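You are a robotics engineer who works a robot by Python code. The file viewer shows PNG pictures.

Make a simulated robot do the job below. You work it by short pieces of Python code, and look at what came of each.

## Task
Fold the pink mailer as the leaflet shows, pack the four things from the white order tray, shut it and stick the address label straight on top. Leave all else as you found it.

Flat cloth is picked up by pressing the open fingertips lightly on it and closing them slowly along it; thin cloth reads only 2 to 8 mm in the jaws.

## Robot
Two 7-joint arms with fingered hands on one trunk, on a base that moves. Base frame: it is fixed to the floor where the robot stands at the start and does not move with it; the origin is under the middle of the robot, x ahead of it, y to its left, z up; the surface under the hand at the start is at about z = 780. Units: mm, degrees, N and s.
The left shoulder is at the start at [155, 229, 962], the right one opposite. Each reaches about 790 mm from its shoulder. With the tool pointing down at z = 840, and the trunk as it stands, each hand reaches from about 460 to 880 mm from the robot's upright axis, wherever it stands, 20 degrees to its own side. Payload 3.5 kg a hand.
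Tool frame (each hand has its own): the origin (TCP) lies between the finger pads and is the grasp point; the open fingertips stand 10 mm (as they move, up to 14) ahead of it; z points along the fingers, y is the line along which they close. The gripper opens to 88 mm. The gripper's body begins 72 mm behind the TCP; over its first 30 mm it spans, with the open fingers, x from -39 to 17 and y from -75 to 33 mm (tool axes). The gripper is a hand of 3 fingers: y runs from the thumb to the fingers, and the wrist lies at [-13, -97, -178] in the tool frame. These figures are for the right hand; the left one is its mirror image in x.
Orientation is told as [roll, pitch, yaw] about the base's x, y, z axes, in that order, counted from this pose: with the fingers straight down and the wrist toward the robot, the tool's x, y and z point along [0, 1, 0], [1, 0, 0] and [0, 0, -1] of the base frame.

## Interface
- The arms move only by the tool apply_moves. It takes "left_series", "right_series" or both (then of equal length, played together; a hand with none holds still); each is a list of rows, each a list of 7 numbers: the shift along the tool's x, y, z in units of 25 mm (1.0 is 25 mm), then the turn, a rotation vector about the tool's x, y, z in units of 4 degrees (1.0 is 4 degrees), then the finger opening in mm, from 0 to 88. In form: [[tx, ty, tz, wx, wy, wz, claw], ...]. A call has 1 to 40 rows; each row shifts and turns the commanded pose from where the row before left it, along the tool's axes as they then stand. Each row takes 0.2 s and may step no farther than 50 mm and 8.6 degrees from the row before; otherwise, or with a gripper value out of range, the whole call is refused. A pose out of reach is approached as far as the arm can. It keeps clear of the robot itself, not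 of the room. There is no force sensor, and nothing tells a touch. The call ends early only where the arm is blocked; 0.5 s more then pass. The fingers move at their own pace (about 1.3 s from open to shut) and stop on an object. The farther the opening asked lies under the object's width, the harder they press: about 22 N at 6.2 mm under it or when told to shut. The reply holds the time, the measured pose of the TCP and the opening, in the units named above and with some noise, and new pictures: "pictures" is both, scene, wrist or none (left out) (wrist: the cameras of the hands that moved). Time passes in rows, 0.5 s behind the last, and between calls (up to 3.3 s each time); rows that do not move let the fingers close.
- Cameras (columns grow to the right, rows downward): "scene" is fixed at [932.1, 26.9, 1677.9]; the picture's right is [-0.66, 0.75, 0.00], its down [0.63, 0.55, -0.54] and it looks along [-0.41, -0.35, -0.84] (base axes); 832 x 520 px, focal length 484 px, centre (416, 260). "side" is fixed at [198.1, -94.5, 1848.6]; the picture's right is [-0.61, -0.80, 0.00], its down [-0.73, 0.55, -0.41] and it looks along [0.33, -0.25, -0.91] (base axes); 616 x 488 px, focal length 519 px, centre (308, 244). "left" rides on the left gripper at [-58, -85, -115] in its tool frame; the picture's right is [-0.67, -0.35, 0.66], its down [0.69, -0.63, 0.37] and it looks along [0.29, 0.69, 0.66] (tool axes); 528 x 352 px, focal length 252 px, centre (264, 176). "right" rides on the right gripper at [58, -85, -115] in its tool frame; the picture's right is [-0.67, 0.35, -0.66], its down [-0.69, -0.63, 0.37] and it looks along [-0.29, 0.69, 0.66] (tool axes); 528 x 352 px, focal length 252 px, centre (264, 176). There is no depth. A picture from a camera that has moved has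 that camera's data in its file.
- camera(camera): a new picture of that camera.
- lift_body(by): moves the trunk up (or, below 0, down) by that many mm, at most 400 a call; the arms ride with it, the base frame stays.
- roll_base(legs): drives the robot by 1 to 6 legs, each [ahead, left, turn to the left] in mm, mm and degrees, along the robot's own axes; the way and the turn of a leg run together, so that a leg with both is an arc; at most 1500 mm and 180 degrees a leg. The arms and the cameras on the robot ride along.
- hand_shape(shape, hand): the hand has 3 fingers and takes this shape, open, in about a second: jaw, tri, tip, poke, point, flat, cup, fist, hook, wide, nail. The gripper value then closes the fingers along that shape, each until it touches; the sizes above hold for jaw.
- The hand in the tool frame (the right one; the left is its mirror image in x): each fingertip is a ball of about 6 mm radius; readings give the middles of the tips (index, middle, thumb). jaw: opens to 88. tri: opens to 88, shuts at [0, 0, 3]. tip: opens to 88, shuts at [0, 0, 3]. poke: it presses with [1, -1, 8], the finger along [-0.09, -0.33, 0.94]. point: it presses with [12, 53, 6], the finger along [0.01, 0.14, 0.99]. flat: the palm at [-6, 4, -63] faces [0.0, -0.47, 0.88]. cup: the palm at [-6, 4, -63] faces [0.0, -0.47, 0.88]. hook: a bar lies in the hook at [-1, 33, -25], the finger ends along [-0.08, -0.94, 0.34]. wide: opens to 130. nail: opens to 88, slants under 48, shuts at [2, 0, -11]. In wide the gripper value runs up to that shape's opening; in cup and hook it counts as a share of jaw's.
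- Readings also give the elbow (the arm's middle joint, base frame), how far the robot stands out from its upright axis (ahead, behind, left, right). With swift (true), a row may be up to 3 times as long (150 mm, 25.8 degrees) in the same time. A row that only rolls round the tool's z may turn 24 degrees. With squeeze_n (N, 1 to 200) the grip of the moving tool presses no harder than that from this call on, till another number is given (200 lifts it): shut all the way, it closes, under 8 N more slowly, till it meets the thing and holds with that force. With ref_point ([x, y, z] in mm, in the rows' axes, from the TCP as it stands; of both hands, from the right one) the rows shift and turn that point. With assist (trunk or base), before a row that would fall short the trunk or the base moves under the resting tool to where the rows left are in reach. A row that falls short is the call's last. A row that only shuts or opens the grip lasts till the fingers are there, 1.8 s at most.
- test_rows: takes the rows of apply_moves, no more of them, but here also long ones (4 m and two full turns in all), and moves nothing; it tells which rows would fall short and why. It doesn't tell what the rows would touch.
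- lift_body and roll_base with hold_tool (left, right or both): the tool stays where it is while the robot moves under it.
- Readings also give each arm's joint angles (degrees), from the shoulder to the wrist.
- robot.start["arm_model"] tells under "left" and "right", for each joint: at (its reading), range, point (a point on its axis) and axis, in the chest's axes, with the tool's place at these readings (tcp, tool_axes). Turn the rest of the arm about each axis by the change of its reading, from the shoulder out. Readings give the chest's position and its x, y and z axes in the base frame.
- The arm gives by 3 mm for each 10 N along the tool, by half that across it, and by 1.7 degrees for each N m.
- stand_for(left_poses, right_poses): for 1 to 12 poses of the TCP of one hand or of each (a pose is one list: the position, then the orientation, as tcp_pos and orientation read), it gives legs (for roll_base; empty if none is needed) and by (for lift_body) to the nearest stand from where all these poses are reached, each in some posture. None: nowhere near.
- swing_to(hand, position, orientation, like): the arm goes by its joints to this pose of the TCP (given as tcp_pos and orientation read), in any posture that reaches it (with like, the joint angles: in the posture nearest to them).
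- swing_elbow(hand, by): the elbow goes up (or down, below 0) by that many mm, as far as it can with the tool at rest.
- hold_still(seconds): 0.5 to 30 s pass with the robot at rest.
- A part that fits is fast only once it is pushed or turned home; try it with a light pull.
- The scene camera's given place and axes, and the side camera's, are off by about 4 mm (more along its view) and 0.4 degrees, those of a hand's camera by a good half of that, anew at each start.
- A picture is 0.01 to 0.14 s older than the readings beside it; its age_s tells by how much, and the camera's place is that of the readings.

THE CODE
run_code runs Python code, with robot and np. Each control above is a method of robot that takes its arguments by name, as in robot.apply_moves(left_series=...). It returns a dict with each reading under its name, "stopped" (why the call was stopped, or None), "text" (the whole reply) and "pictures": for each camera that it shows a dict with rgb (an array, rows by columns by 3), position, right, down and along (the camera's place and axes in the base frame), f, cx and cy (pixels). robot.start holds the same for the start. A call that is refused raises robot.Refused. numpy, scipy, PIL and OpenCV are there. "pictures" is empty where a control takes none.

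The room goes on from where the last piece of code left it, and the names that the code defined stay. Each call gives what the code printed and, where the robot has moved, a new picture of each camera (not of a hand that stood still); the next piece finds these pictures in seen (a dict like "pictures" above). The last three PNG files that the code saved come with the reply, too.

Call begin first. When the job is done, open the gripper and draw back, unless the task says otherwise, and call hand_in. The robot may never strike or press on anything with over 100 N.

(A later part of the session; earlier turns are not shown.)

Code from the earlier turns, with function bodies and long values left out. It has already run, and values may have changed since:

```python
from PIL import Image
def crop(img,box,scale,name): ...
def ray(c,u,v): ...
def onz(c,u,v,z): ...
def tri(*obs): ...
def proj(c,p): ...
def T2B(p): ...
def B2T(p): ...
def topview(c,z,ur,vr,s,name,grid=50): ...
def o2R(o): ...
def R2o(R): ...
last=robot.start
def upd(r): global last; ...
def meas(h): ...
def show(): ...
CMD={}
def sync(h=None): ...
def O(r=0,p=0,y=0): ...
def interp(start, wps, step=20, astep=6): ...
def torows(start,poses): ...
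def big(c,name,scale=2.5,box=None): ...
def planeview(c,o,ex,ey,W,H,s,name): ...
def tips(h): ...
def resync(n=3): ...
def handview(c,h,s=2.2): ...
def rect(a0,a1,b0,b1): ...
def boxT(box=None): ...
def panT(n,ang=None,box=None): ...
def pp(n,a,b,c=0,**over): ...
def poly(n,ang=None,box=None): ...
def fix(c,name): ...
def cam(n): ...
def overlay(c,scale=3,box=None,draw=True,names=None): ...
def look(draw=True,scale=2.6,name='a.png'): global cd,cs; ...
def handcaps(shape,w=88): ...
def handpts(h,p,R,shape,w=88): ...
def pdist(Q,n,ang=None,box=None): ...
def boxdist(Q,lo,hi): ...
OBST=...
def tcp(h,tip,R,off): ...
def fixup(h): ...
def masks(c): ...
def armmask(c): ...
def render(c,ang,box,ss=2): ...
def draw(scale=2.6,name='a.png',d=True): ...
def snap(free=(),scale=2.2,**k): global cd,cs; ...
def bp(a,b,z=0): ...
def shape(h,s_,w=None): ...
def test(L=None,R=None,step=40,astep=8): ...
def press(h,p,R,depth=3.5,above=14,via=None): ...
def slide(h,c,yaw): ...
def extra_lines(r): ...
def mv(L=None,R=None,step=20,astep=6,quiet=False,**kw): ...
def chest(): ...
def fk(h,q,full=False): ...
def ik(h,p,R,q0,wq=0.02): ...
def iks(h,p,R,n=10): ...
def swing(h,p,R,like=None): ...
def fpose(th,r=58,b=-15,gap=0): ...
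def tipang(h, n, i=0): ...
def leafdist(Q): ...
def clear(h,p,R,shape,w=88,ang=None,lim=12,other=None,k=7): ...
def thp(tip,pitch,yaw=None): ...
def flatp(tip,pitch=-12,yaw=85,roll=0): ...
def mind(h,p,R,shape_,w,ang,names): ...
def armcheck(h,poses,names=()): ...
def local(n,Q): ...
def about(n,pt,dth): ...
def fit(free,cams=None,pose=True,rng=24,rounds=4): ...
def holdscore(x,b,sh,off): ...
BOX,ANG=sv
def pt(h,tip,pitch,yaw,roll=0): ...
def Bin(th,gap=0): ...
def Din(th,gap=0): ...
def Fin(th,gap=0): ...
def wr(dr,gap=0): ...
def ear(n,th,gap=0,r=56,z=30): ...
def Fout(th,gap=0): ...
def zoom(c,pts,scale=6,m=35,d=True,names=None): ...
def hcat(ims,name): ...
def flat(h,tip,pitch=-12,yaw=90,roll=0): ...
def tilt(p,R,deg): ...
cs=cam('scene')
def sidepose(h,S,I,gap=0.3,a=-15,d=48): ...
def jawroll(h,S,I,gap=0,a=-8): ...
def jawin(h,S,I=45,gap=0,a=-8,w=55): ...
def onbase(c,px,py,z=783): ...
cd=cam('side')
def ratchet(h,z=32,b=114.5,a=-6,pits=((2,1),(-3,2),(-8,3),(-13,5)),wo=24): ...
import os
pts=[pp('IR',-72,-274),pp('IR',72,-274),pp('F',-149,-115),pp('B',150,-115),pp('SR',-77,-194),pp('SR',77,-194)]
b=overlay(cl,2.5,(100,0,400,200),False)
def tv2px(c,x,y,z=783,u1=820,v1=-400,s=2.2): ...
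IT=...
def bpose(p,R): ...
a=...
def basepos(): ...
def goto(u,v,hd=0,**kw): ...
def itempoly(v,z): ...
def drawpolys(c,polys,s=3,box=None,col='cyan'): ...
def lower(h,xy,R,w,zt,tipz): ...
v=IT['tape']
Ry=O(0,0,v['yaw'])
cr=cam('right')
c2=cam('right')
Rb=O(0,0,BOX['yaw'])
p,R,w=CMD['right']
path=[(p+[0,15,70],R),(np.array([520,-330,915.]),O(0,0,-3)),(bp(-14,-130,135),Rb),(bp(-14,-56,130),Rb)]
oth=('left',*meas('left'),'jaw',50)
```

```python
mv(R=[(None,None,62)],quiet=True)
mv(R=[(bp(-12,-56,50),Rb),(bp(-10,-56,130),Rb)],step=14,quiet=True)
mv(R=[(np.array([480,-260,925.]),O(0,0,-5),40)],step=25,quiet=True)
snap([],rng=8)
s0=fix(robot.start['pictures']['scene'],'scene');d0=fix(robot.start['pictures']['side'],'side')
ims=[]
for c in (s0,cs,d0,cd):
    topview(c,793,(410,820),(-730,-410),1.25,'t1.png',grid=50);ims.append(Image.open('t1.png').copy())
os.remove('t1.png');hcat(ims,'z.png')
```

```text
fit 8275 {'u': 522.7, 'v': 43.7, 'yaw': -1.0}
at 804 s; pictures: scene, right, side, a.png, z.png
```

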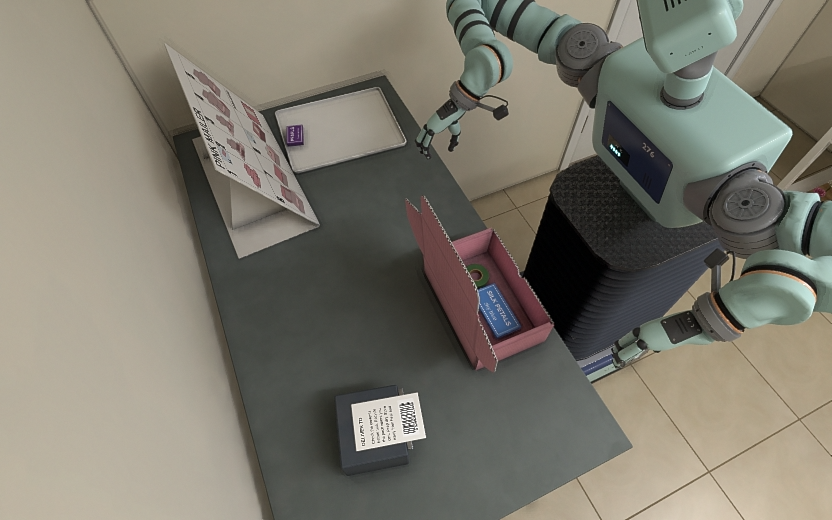

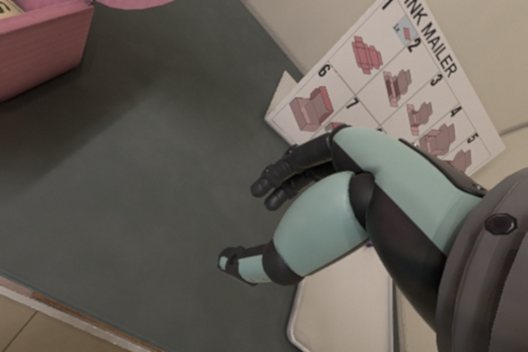

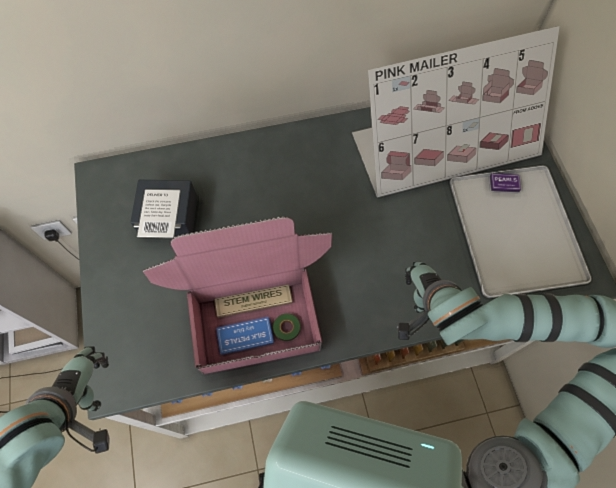

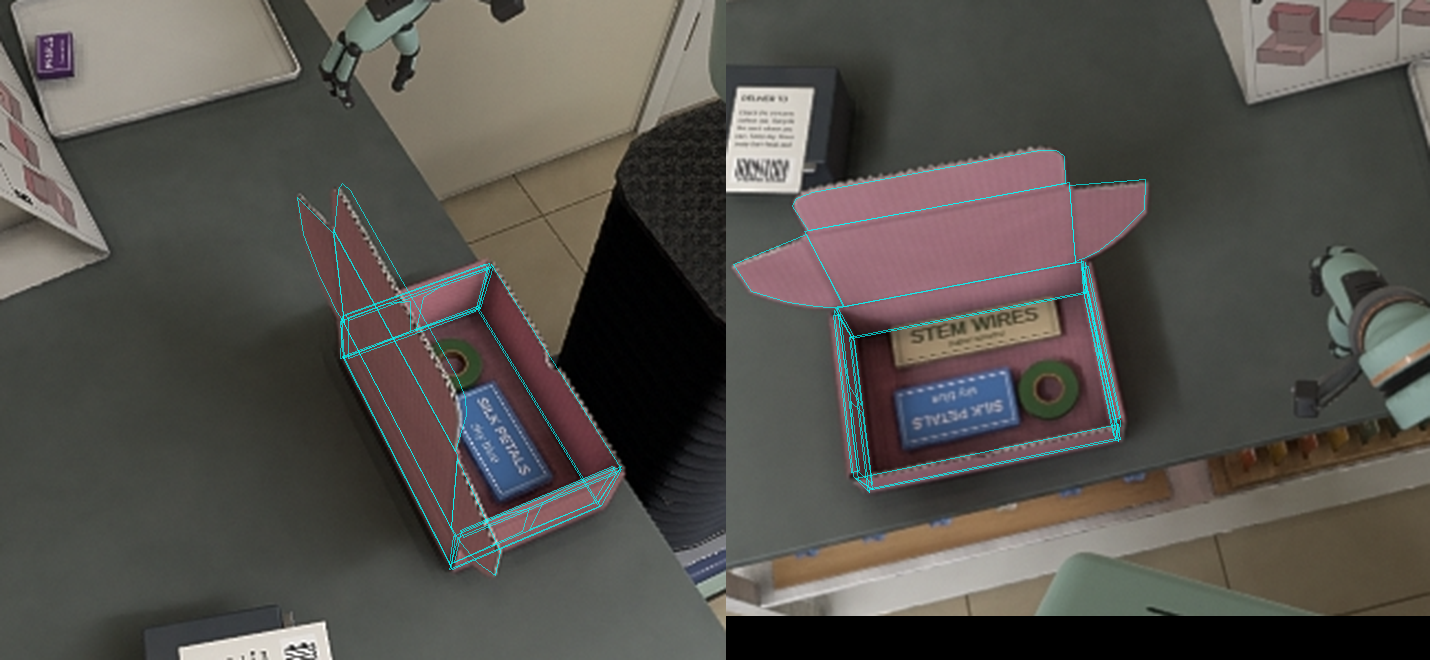

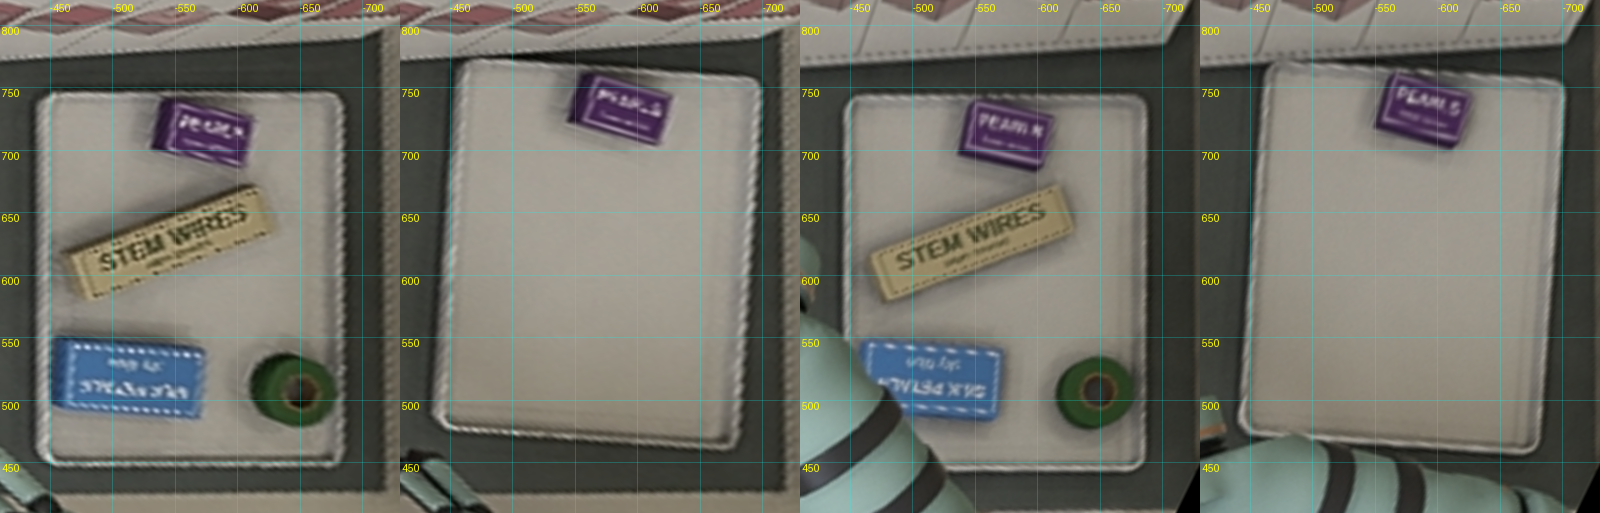

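```python
Rt=O(0,0,-5)
a0=np.array([500,-487]);
P=[(np.array([*a0,z]),Rt) for z in (850,793)]+[(np.array([462,-491,793.]),Rt)]
armcheck('right',P);test(R=P)
mv(R=[(np.array([*a0,850.]),Rt,0)],step=25,quiet=True)
mv(R=[(np.array([*a0,806.]),Rt,0)],step=12,quiet=True);fixup('right')
mv(R=[(np.array([*a0,794.]),Rt,0)],step=5)
print(tips('right').round(1))
mv(R=[(np.array([487,-487,794.]),Rt,0),(np.array([470,-490,794.]),Rt,0)],step=4)
print(tips('right').round(1))
cs=cam('scene');cd=cam('side')
ims=[]
for c in (s0,cs,d0,cd):
    topview(c,793,(410,820),(-730,-410),1.25,'t1.png',grid=50);ims.append(Image.open('t1.png').copy())
os.remove('t1.png');hcat(ims,'z.png')
```

```text
right keep worst (107, 'wall', 1) elbow z [1160, 1136, 1157]
right mid worst (107, 'wall', 1) elbow z [1167, 1135, 1168]
9 rows: ['every row is in reach']
right at [ 499.5 -488.4  793.6] [ 0.1  0.2 -5.1] err [-0.5 -1.4 -0.4] w 0.0 q [43, 112, -58, 119, 62, -30, 70]
[[ 499.2 -481.   791.8]
 [ 499.5 -498.1  792. ]
 [ 500.6 -489.4  793.3]]
right at [ 471.2 -490.4  796.1] [ 0.1  0.2 -5.1] err [ 1.2 -0.4  2.1] w 0.0 q [41, 118, -61, 124, 53, -26, 77]
[[ 470.9 -485.1  793.5]
 [ 473.3 -499.6  792. ]
 [ 470.7 -492.6  795.8]]
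at 812 s; pictures: scene, right, side, z.png
```

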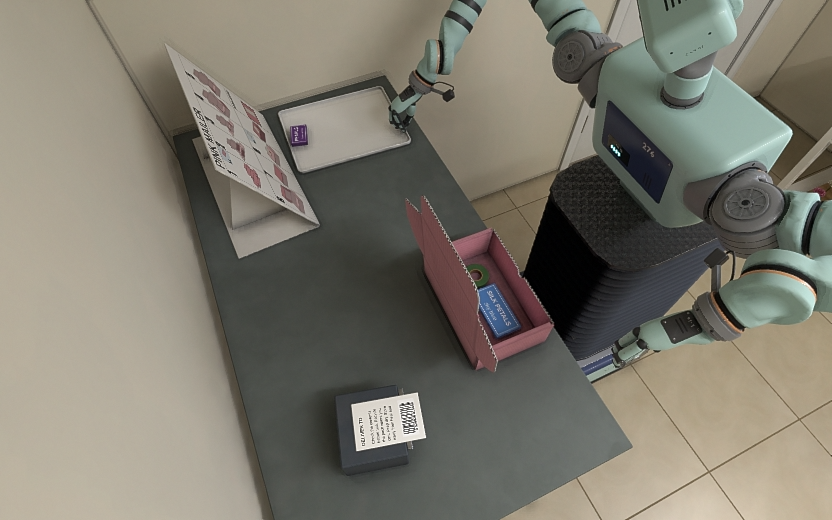

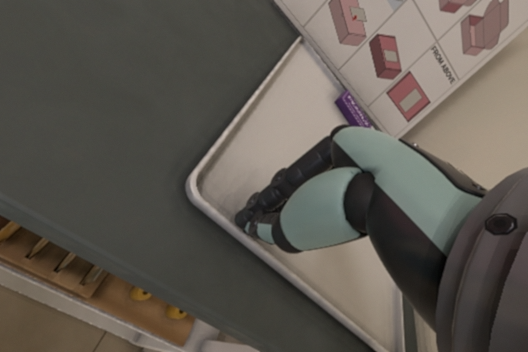

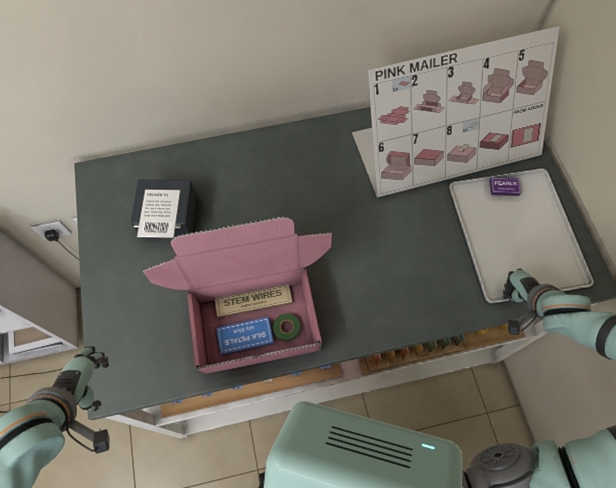

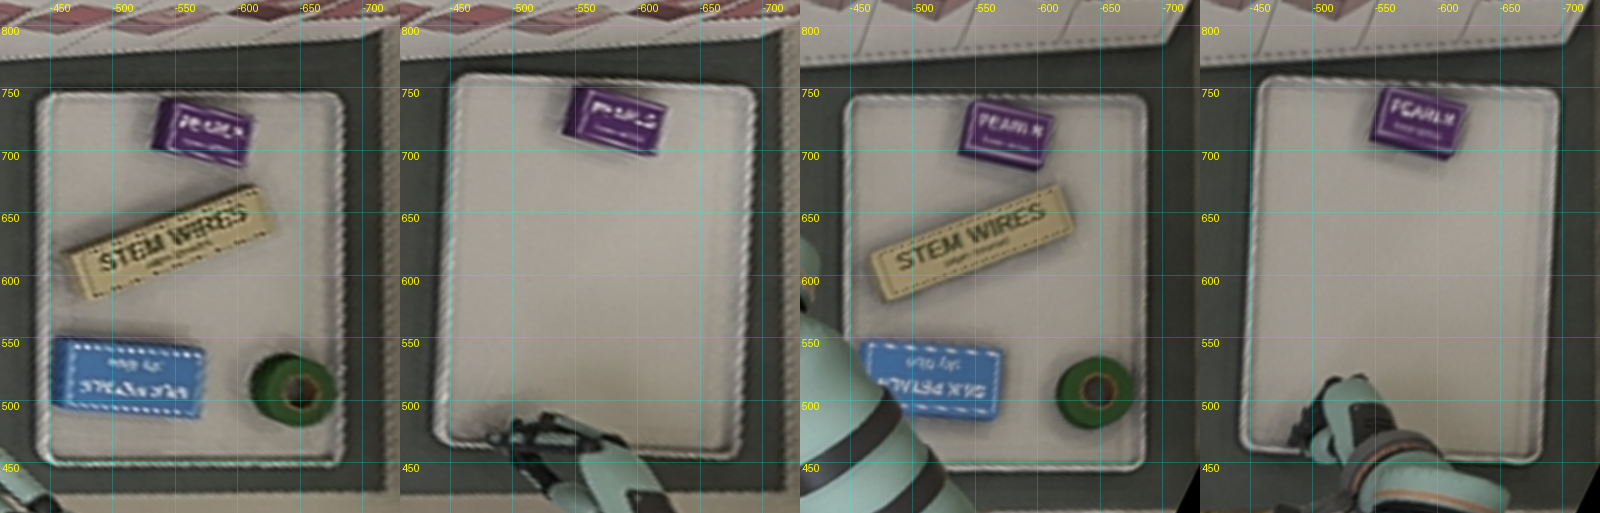

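```python
mv(R=[(np.array([457,-491.5,793.5]),Rt,0)],step=4)
mv(R=[(np.array([464,-491.5,796]),Rt,0),(np.array([470,-490,860.]),Rt,0),(np.array([500,-370,900.]),Rt,30)],step=20,quiet=True)
cs=cam('scene');cd=cam('side')
ims=[]
for c in (s0,cs,d0,cd):
    topview(c,793,(410,820),(-730,-410),1.25,'t1.png',grid=50);ims.append(Image.open('t1.png').copy())
hcat(ims,'z.png');ims=[]
for c in (cd,cs):
    topview(c,796,(660,780),(-650,-510),5,'t1.png',grid=20);ims.append(Image.open('t1.png').copy())
os.remove('t1.png');hcat(ims,'y.png')
```

```text
right at [ 457.3 -491.5  796.3] [ 0.1  0.2 -5.1] err [0.3 0.  2.8] w 0.0 q [41, 119, -64, 126, 48, -24, 81]
at 816 s; pictures: scene, right, side, z.png, y.png
```

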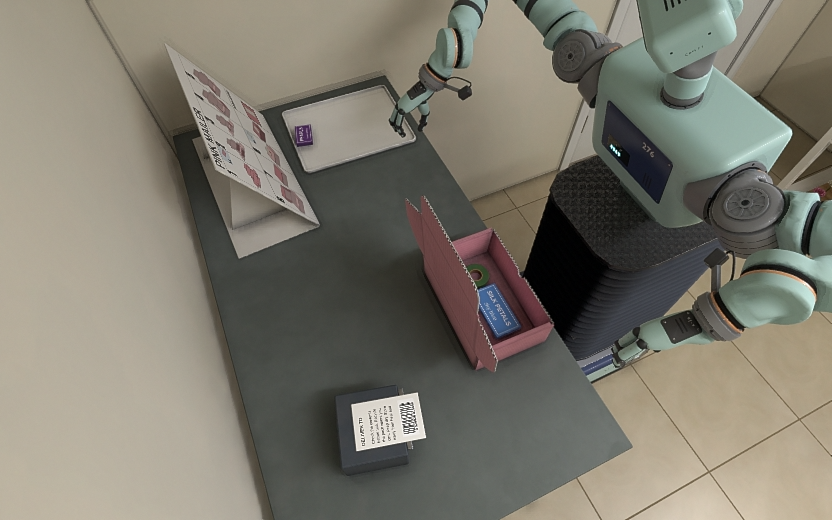

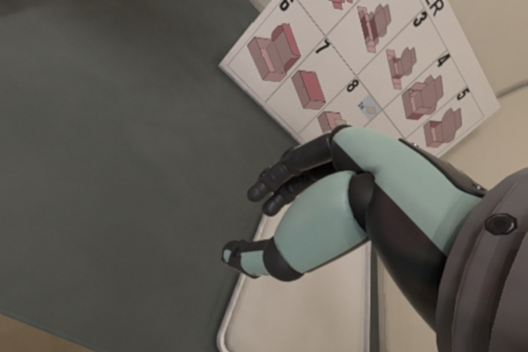

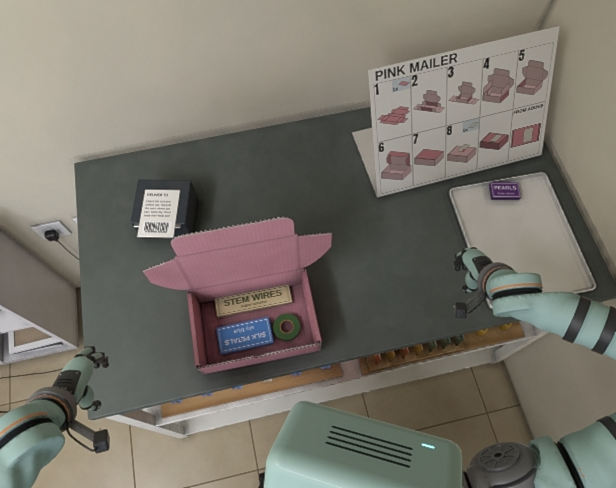

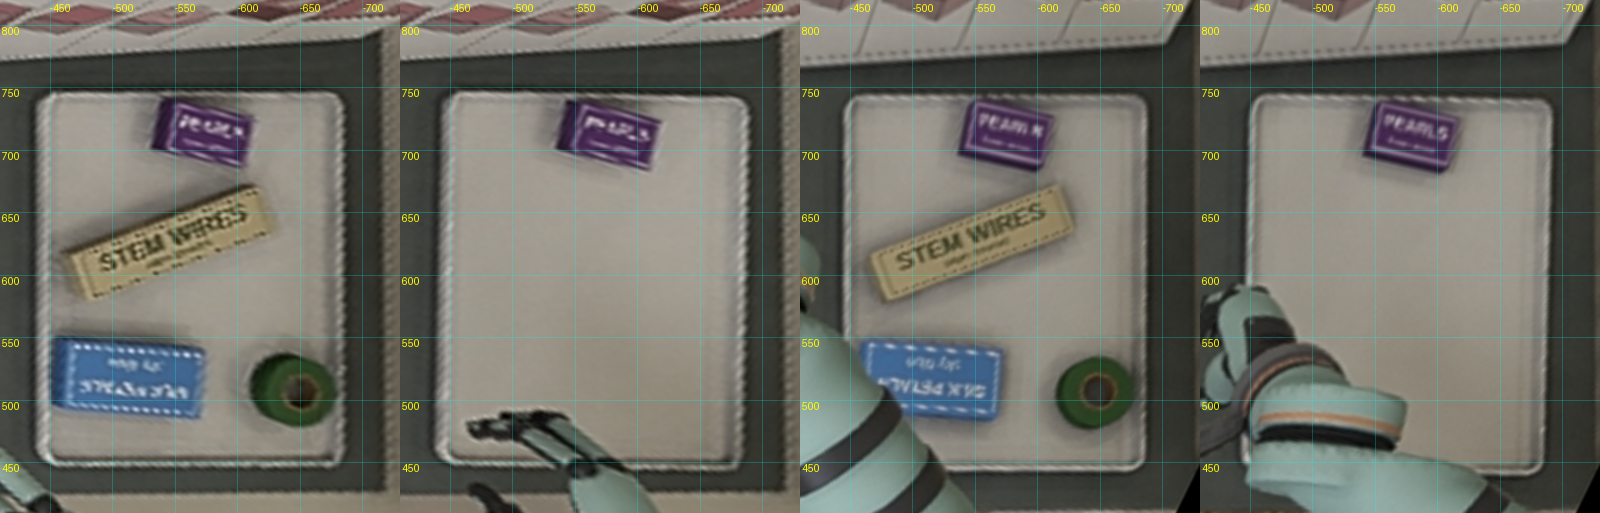

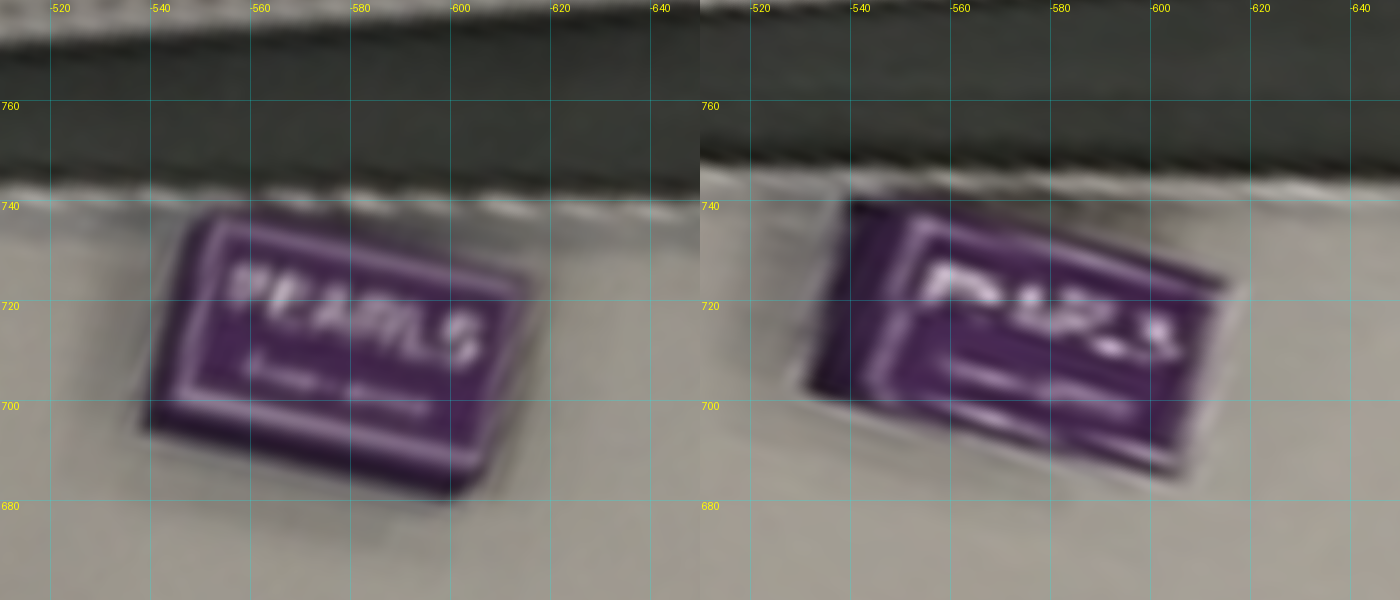

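```python
IT['pur'].update(c=(711.5,-579.5),yaw=-13,L=66,W=41)
OBST['tray']=((444,-692,780),(746,-446,793))
v=IT['pur']
goto(85,-75)
for yaw in (-103,-60,-43):
    P=[(np.array([640,-520,880.]),O(0,0,yaw/2)),(np.array([*v['c'],850]),O(0,0,yaw)),(np.array([*v['c'],792]),O(0,0,yaw))]
    print(yaw,clear('right',*P[-1],'jaw',82,lim=25,k=20));test(R=P);armcheck('right',P)
```

```text
base [ 89. -70.] -0.4 None []
-103 tray/thb2:-6.5 tray/idx2:-6.0 tray/mid2:-6.0 table/mid2:2.5 tray/idx1:2.5 tray/mid1:2.5 table/idx2:3.0 table/thb2:3.5 tray/thb1:4.0 table/idx1:15.0 table/mid1:15.0 table/thb1:16.5 tray/mid0:24.0 tray/idx0:24.2
15 rows: ['every row is in reach']
right keep worst (81, 'wall', 0) elbow z [1061, 1024, 999]
right mid worst (80, 'wall', 0) elbow z [1058, 1001, 955]
-60 tray/thb2:-6.5 tray/idx2:-6.0 tray/mid2:-6.0 table/mid2:2.5 tray/idx1:2.5 tray/mid1:2.5 table/idx2:3.0 table/thb2:3.5 tray/thb1:4.0 table/idx1:15.0 table/mid1:15.0 table/thb1:16.5 tray/mid0:24.0 tray/idx0:24.2
10 rows: ['every row is in reach']
right keep worst (70, 'wall', 0) elbow z [1073, 1021, 996]
right mid worst (70, 'wall', 0) elbow z [1068, 996, 946]
-43 tray/thb2:-6.5 tray/mid2:-6.0 tray/idx2:-2.6 table/mid2:2.5 tray/mid1:2.5 tray/idx1:2.7 table/idx2:3.0 table/thb2:3.5 tray/thb1:4.0 table/idx1:15.0 table/mid1:15.0 table/thb1:16.5 leaf/idx2:22.5 tray/mid0:24.0 tray/idx0:24.2
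9 rows: ['every row is in reach']
right keep worst (68, 'wall', 0) elbow z [1078, 1025, 999]
right mid worst (68, 'wall', 0) elbow z [1073, 1004, 956]
at 818 s; pictures: scene, right, left, side
```

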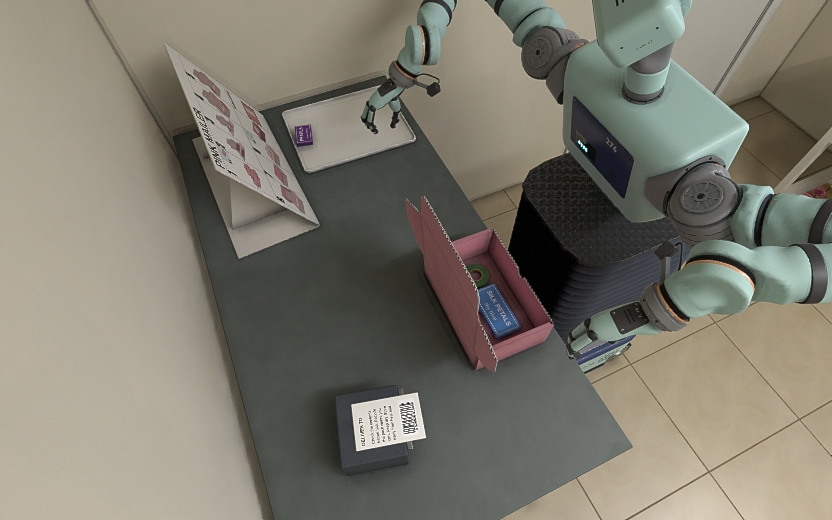

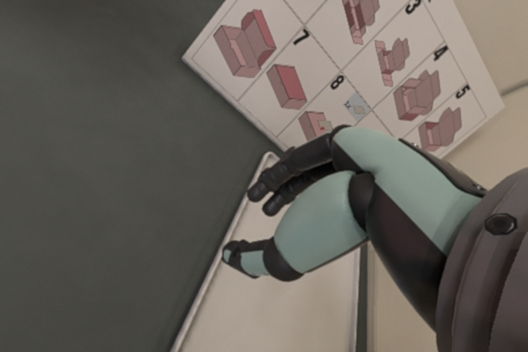

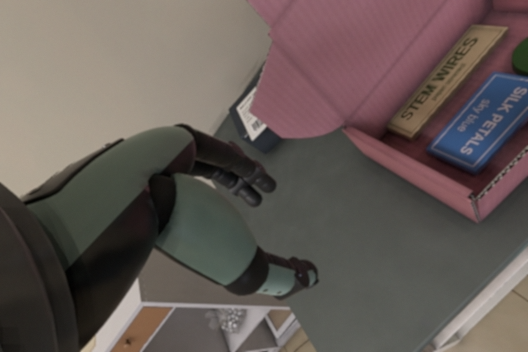

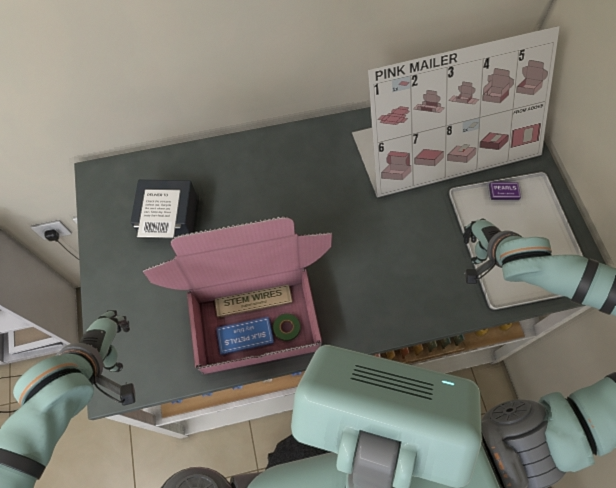

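```python
Ry=O(0,0,-103)
mv(R=[(np.array([620,-500,890.]),O(0,0,-45),84),(np.array([690,-570,860.]),O(0,0,-100),84),(np.array([*v['c'],835.]),Ry,84)],step=20,astep=7)
fixup('right');print(B2T(last['right_elbow']).round())
cr=cam('right');drawpolys(cr,[itempoly(v,796.5)],3).save('z.png')
```

```text
right at [ 711.9 -578.6  836. ] [ 0.00e+00  1.00e-01 -1.03e+02] err [0.4 0.9 1. ] w 81.6 q [78, 61, -53, 55, 93, -130, 155]
[ 432. -501. 1021.]
at 822 s; pictures: scene, right, side, z.png
```

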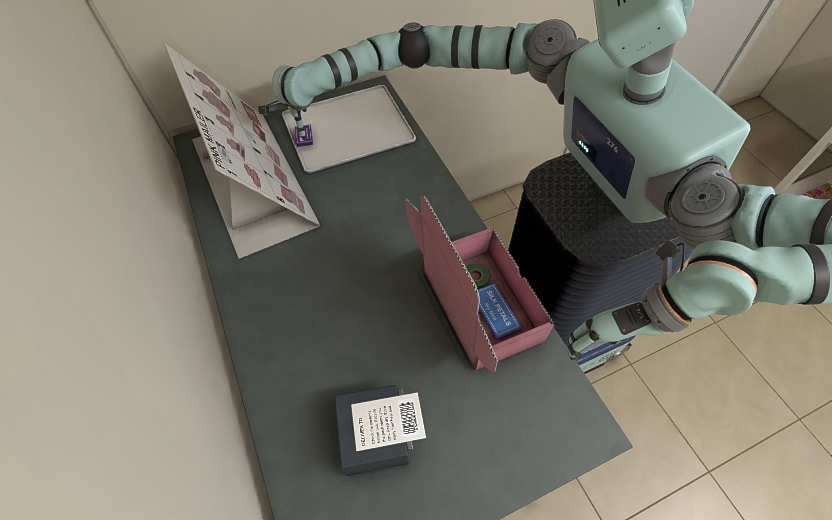

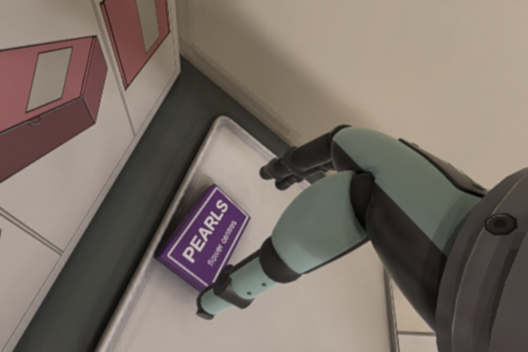

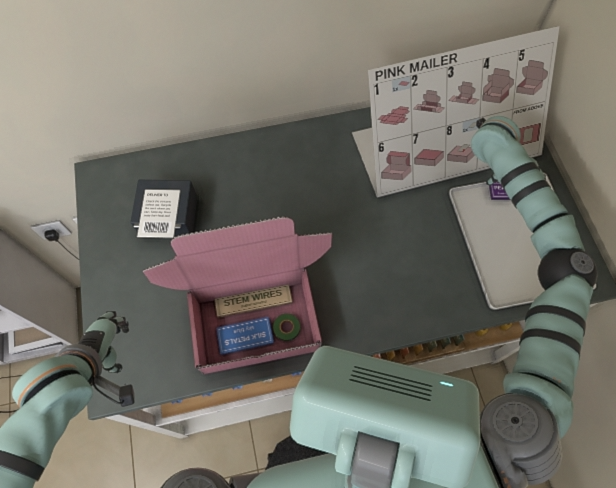

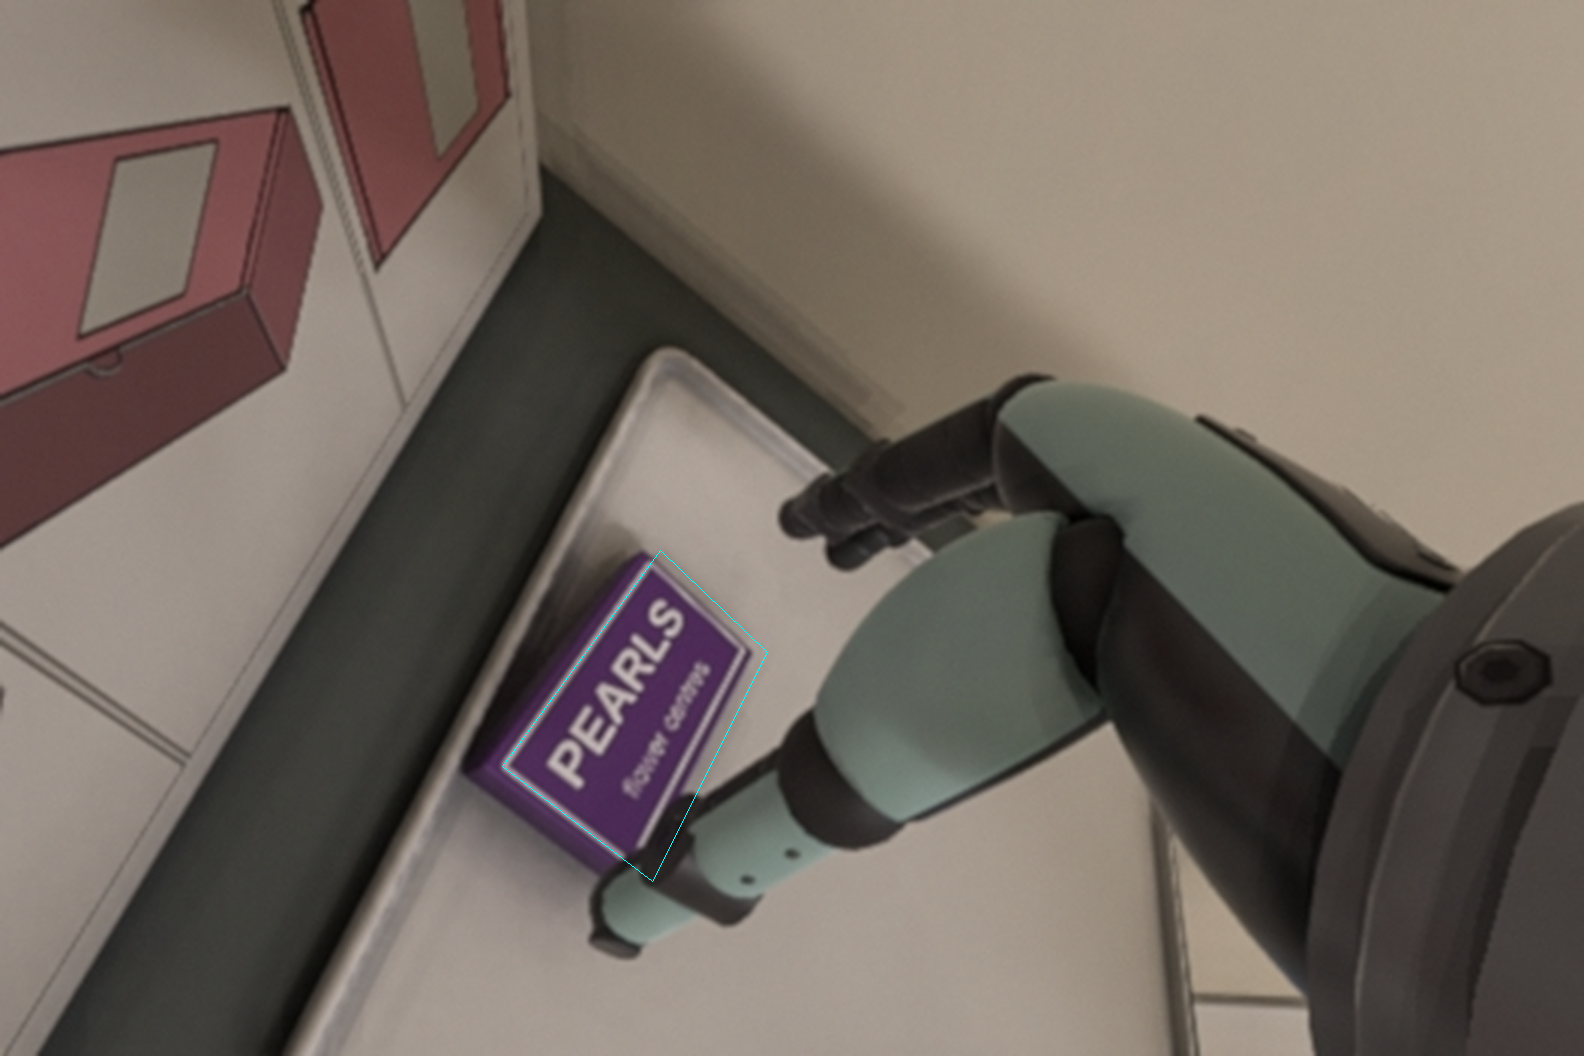

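```python
v['c']=(713,-578)
print(clear('right',np.array([*v['c'],792]),Ry,'jaw',84,lim=35,k=30))
lower('right',v['c'],Ry,84,792,790.7)
mv(R=[(None,None,0)],squeeze_n=12)
print(tips('right').round(1))
zg=meas('right')[0][2]
p,R,w=CMD['right']
mv(R=[(p+[-3,0,10],R),(p+[-15,0,25],R)],step=4)
```

```text
tray/thb2:-6.5 tray/idx2:-6.0 tray/mid2:-6.0 table/mid2:2.5 tray/idx1:2.5 tray/mid1:2.5 table/idx2:3.0 table/thb2:3.5 tray/thb1:4.0 table/idx1:15.0 table/mid1:15.0 table/thb1:16.5 tray/mid0:24.2 tray/idx0:24.3 leaf/cam:25.5 tray/thb0:29.8
 z 792 [ 714.2 -578.1  792.6] [789.3 789.9 791.5] 81.6
right at [ 714.4 -578.1  793. ] [   0.    -0.2 -102.9] err [ 1.4 -0.1  1. ] w 66.0 q [75, 57, -54, 50, 86, -122, 151]
[[ 710.3 -617.8  789.4]
 [ 694.6 -618.8  789.8]
 [ 723.4 -540.2  791. ]]
right at [ 700.  -577.2  814.8] [ 1.000e-01  1.000e-01 -1.029e+02] err [ 2.   0.8 -2.2] w 60.8 q [74, 62, -52, 60, 93, -129, 157]
at 827 s; pictures: scene, right, side
```

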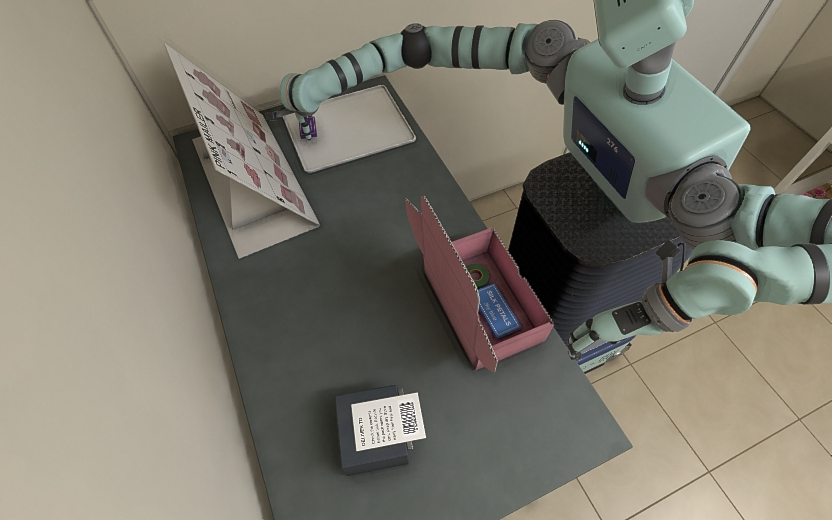

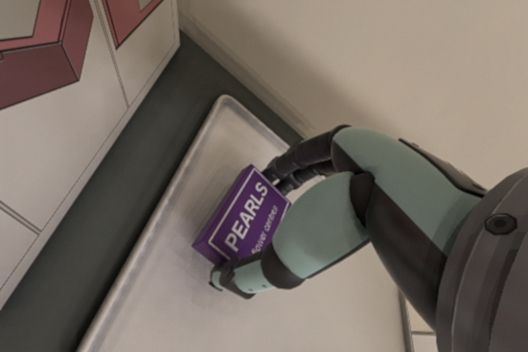

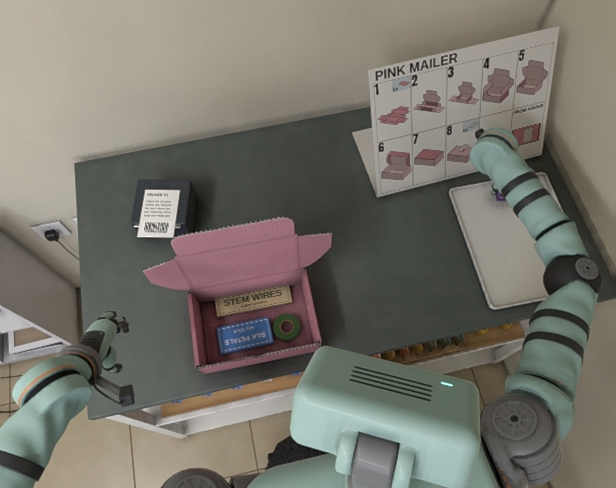

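```python
Rb=O(0,0,87+BOX['yaw'])
path=[(np.array([670,-555,860.]),O(0,0,-98)),(np.array([610,-470,890.]),O(0,0,-40)),(np.array([520,-290,915.]),O(0,0,20)),(bp(-20,-130,135),O(0,0,70)),(bp(-13,25,130),Rb)]
oth=('left',*meas('left'),'jaw',50)
for q in path[1:]+[(bp(-13,25,24),Rb)]: print(clear('right',*q,'jaw',76,lim=20,other=oth))
armcheck('right',path+[(bp(-13,25,24),Rb)],names=['F','SR','DR','lid'])
if test(R=path+[(bp(-13,25,24),Rb)]):
    mv(R=path,step=25,astep=8);fixup('right')
    mv(R=[(bp(-13,25,40),Rb)],step=14);fixup('right')
    mv(R=[(bp(-13,25,24.5),Rb)],step=4)
    print(local('base',tips('right')).round(1))
```

```text
base/mid2:15.0 base/idx2:15.5 base/thb2:16.0 table/mid2:17.5 table/idx2:18.0 table/thb2:18.5
right keep worst (4, 'table', 5) elbow z [1039, 1085, 925, 890, 905, 842]
right mid worst (45, 'lid', 5) elbow z [1053, 1086, 1014, 997, 1008, 942]
32 rows: ['every row is in reach']
right at [510.5  69.2 909. ] [-0.3  0.2 86.3] err [ 0.4  0.4 -4. ] w 61.9 q [87, 19, -50, 100, 100, -93, 32]
right at [508.7  69.3 822.9] [-0.1  0.2 86. ] err [-1.4  0.4 -0.1] w 61.2 q [76, 16, -54, 100, 88, -87, 26]
right at [512.2  69.3 807.7] [ 0.3 -0.2 85.8] err [2.1 0.4 0.2] w 61.2 q [74, 16, -54, 99, 86, -85, 24]
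[[-13.3  62.9  21.1]
 [  1.1  62.3  20.7]
 [-12.7 -10.2  20.8]]
at 839 s; pictures: scene, right, side
```

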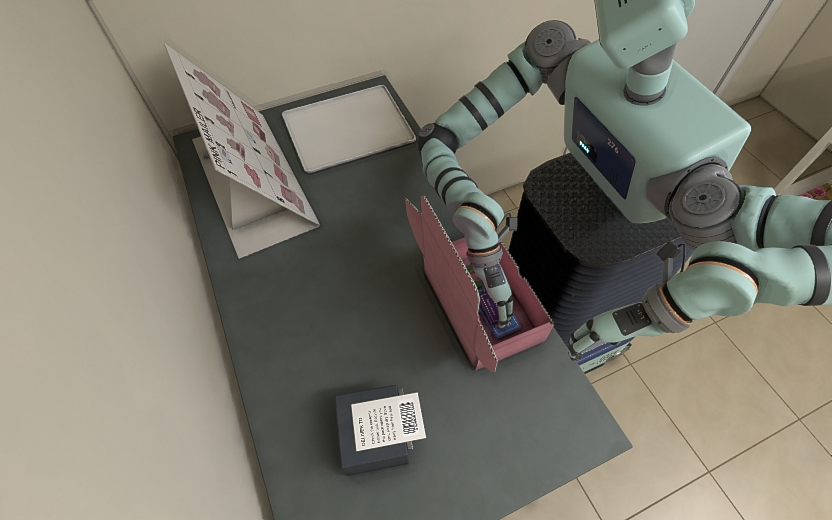

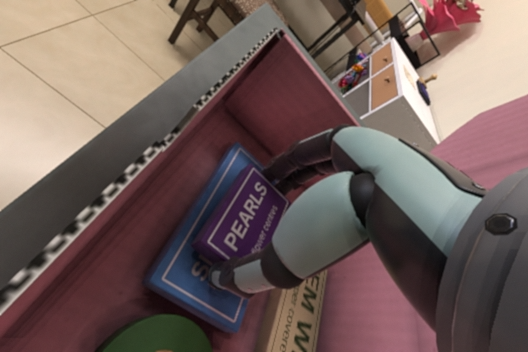

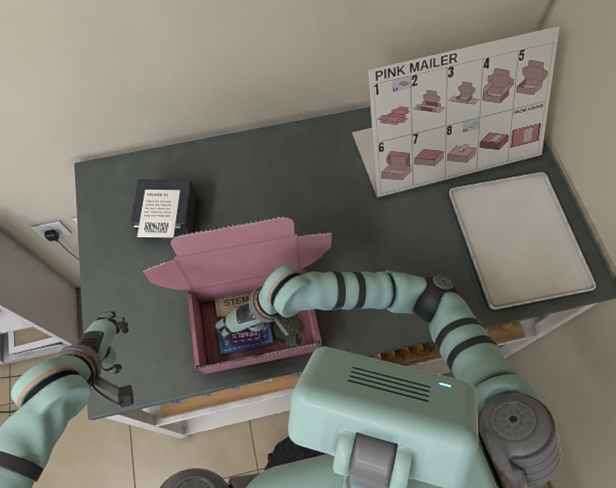

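```python
print(B2T(last['right_elbow']).round())
mv(R=[(bp(-14,25,23.5),Rb)],step=4,quiet=True)
mv(R=[(None,None,76)],quiet=True)
mv(R=[(bp(-14,25,60),Rb),(bp(-16,20,135),Rb)],step=14,quiet=True)
mv(R=[(bp(-25,-140,150),O(0,0,60),60),(np.array([470,-260,960.]),O(0,0,40),60)],step=25,squeeze_n=200)
goto(20,45)
snap(['F','B','lid','tuck','DL','DR'],rng=6)
pts=[pp('F',-149,-115),pp('F',-149,115),pp('tuck',369,100),pp('DL',268,174),pp('DR',268,-174),bp(-75,118),bp(-75,-118)]
a,_=zoom(cs,np.array(pts),4,12,False);b,_=zoom(cd,np.array(pts),4,12,False);hcat([a,b],'z.png')
```

```text
[ 465. -305.  906.]
NOTE ['right hand out of reach, approached as far as the arm can: row 13 (row 13: joint 4 at its end (1 is at the shoulder); short by 22.0 mm and 3.0 degrees)']
right at [ 478.3 -212.3  952.8] [ 0.2 -0.1 45.1] err [0. 0. 0.] w 57.6 q [58, 52, -9, 144, 123, -128, 81]
Traceback (most recent call last):
  File "code144", line 5, in <module>
    mv(R=[(bp(-25,-140,150),O(0,0,60),60),(np.array([470,-260,960.]),O(0,0,40),60)],step=25,squeeze_n=200)
    ~~^^^^^^^^^^^^^^^^^^^^^^^^^^^^^^^^^^^^^^^^^^^^^^^^^^^^^^^^^^^^^^^^^^^^^^^^^^^^^^^^^^^^^^^^^^^^^^^^^^^^
  File "code24", line 25, in mv
    if not ok: raise RuntimeError('move cut short')
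               ^^^^^^^^^^^^^^^^^^^^^^^^^^^^^^^^^^^^
RuntimeError: move cut short
at 846 s; pictures: scene, right, side
```

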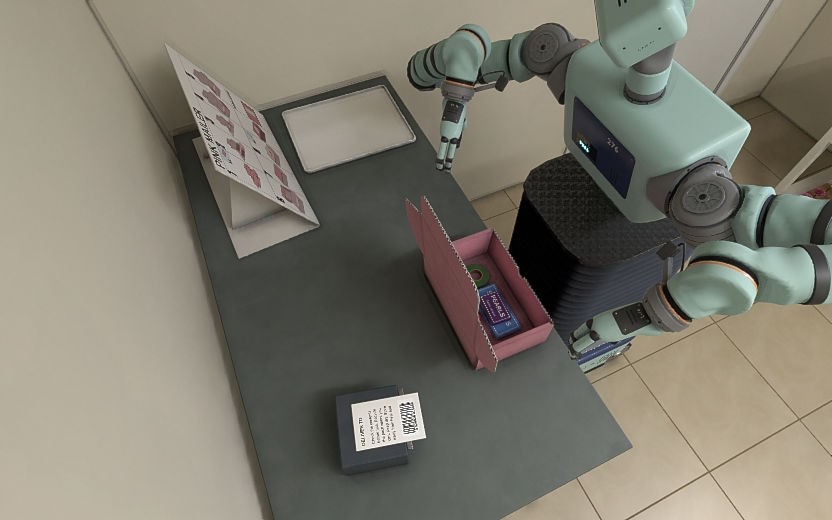

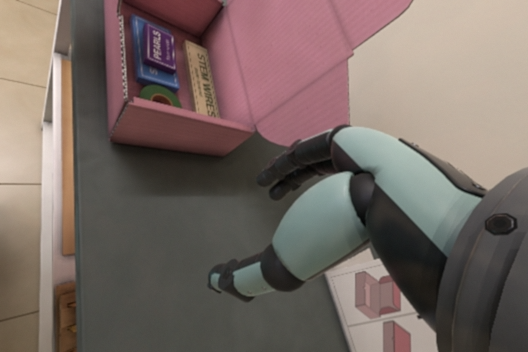

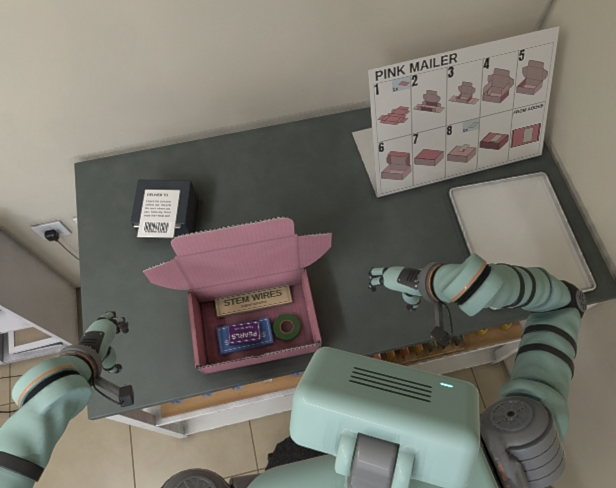

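```python
mv(R=[(np.array([530,-230,965.]),O(0,0,40),60)],step=25,quiet=True)
goto(10,70)
print(meas('left')[0].round(),meas('right')[0].round(),B2T(last['right_elbow']).round())
snap(['F','B','lid','tuck','DL','DR'],rng=6)
pts=[pp('F',-149,-115),pp('F',-149,115),pp('tuck',369,100),pp('DL',268,174),pp('DR',268,-174),bp(-75,118),bp(-75,-118)]
a,_=zoom(cs,np.array(pts),4,12,True);b,_=zoom(cd,np.array(pts),4,12,True);hcat([a,b],'z.png')
```

```text
base [11. 67.] 0.2 None []
[395. 405. 997.] [454. -88. 966.] [ 329. -361.  946.]
fit 7924 {'u': 522.7, 'v': 43.7, 'yaw': -1.0, 'F': 87.0, 'B': 86.1, 'lid': 0.1, 'tuck': 3.4, 'DL': -1.5, 'DR': -7.5}
at 849 s; pictures: scene, right, left, side, a.png, z.png
```

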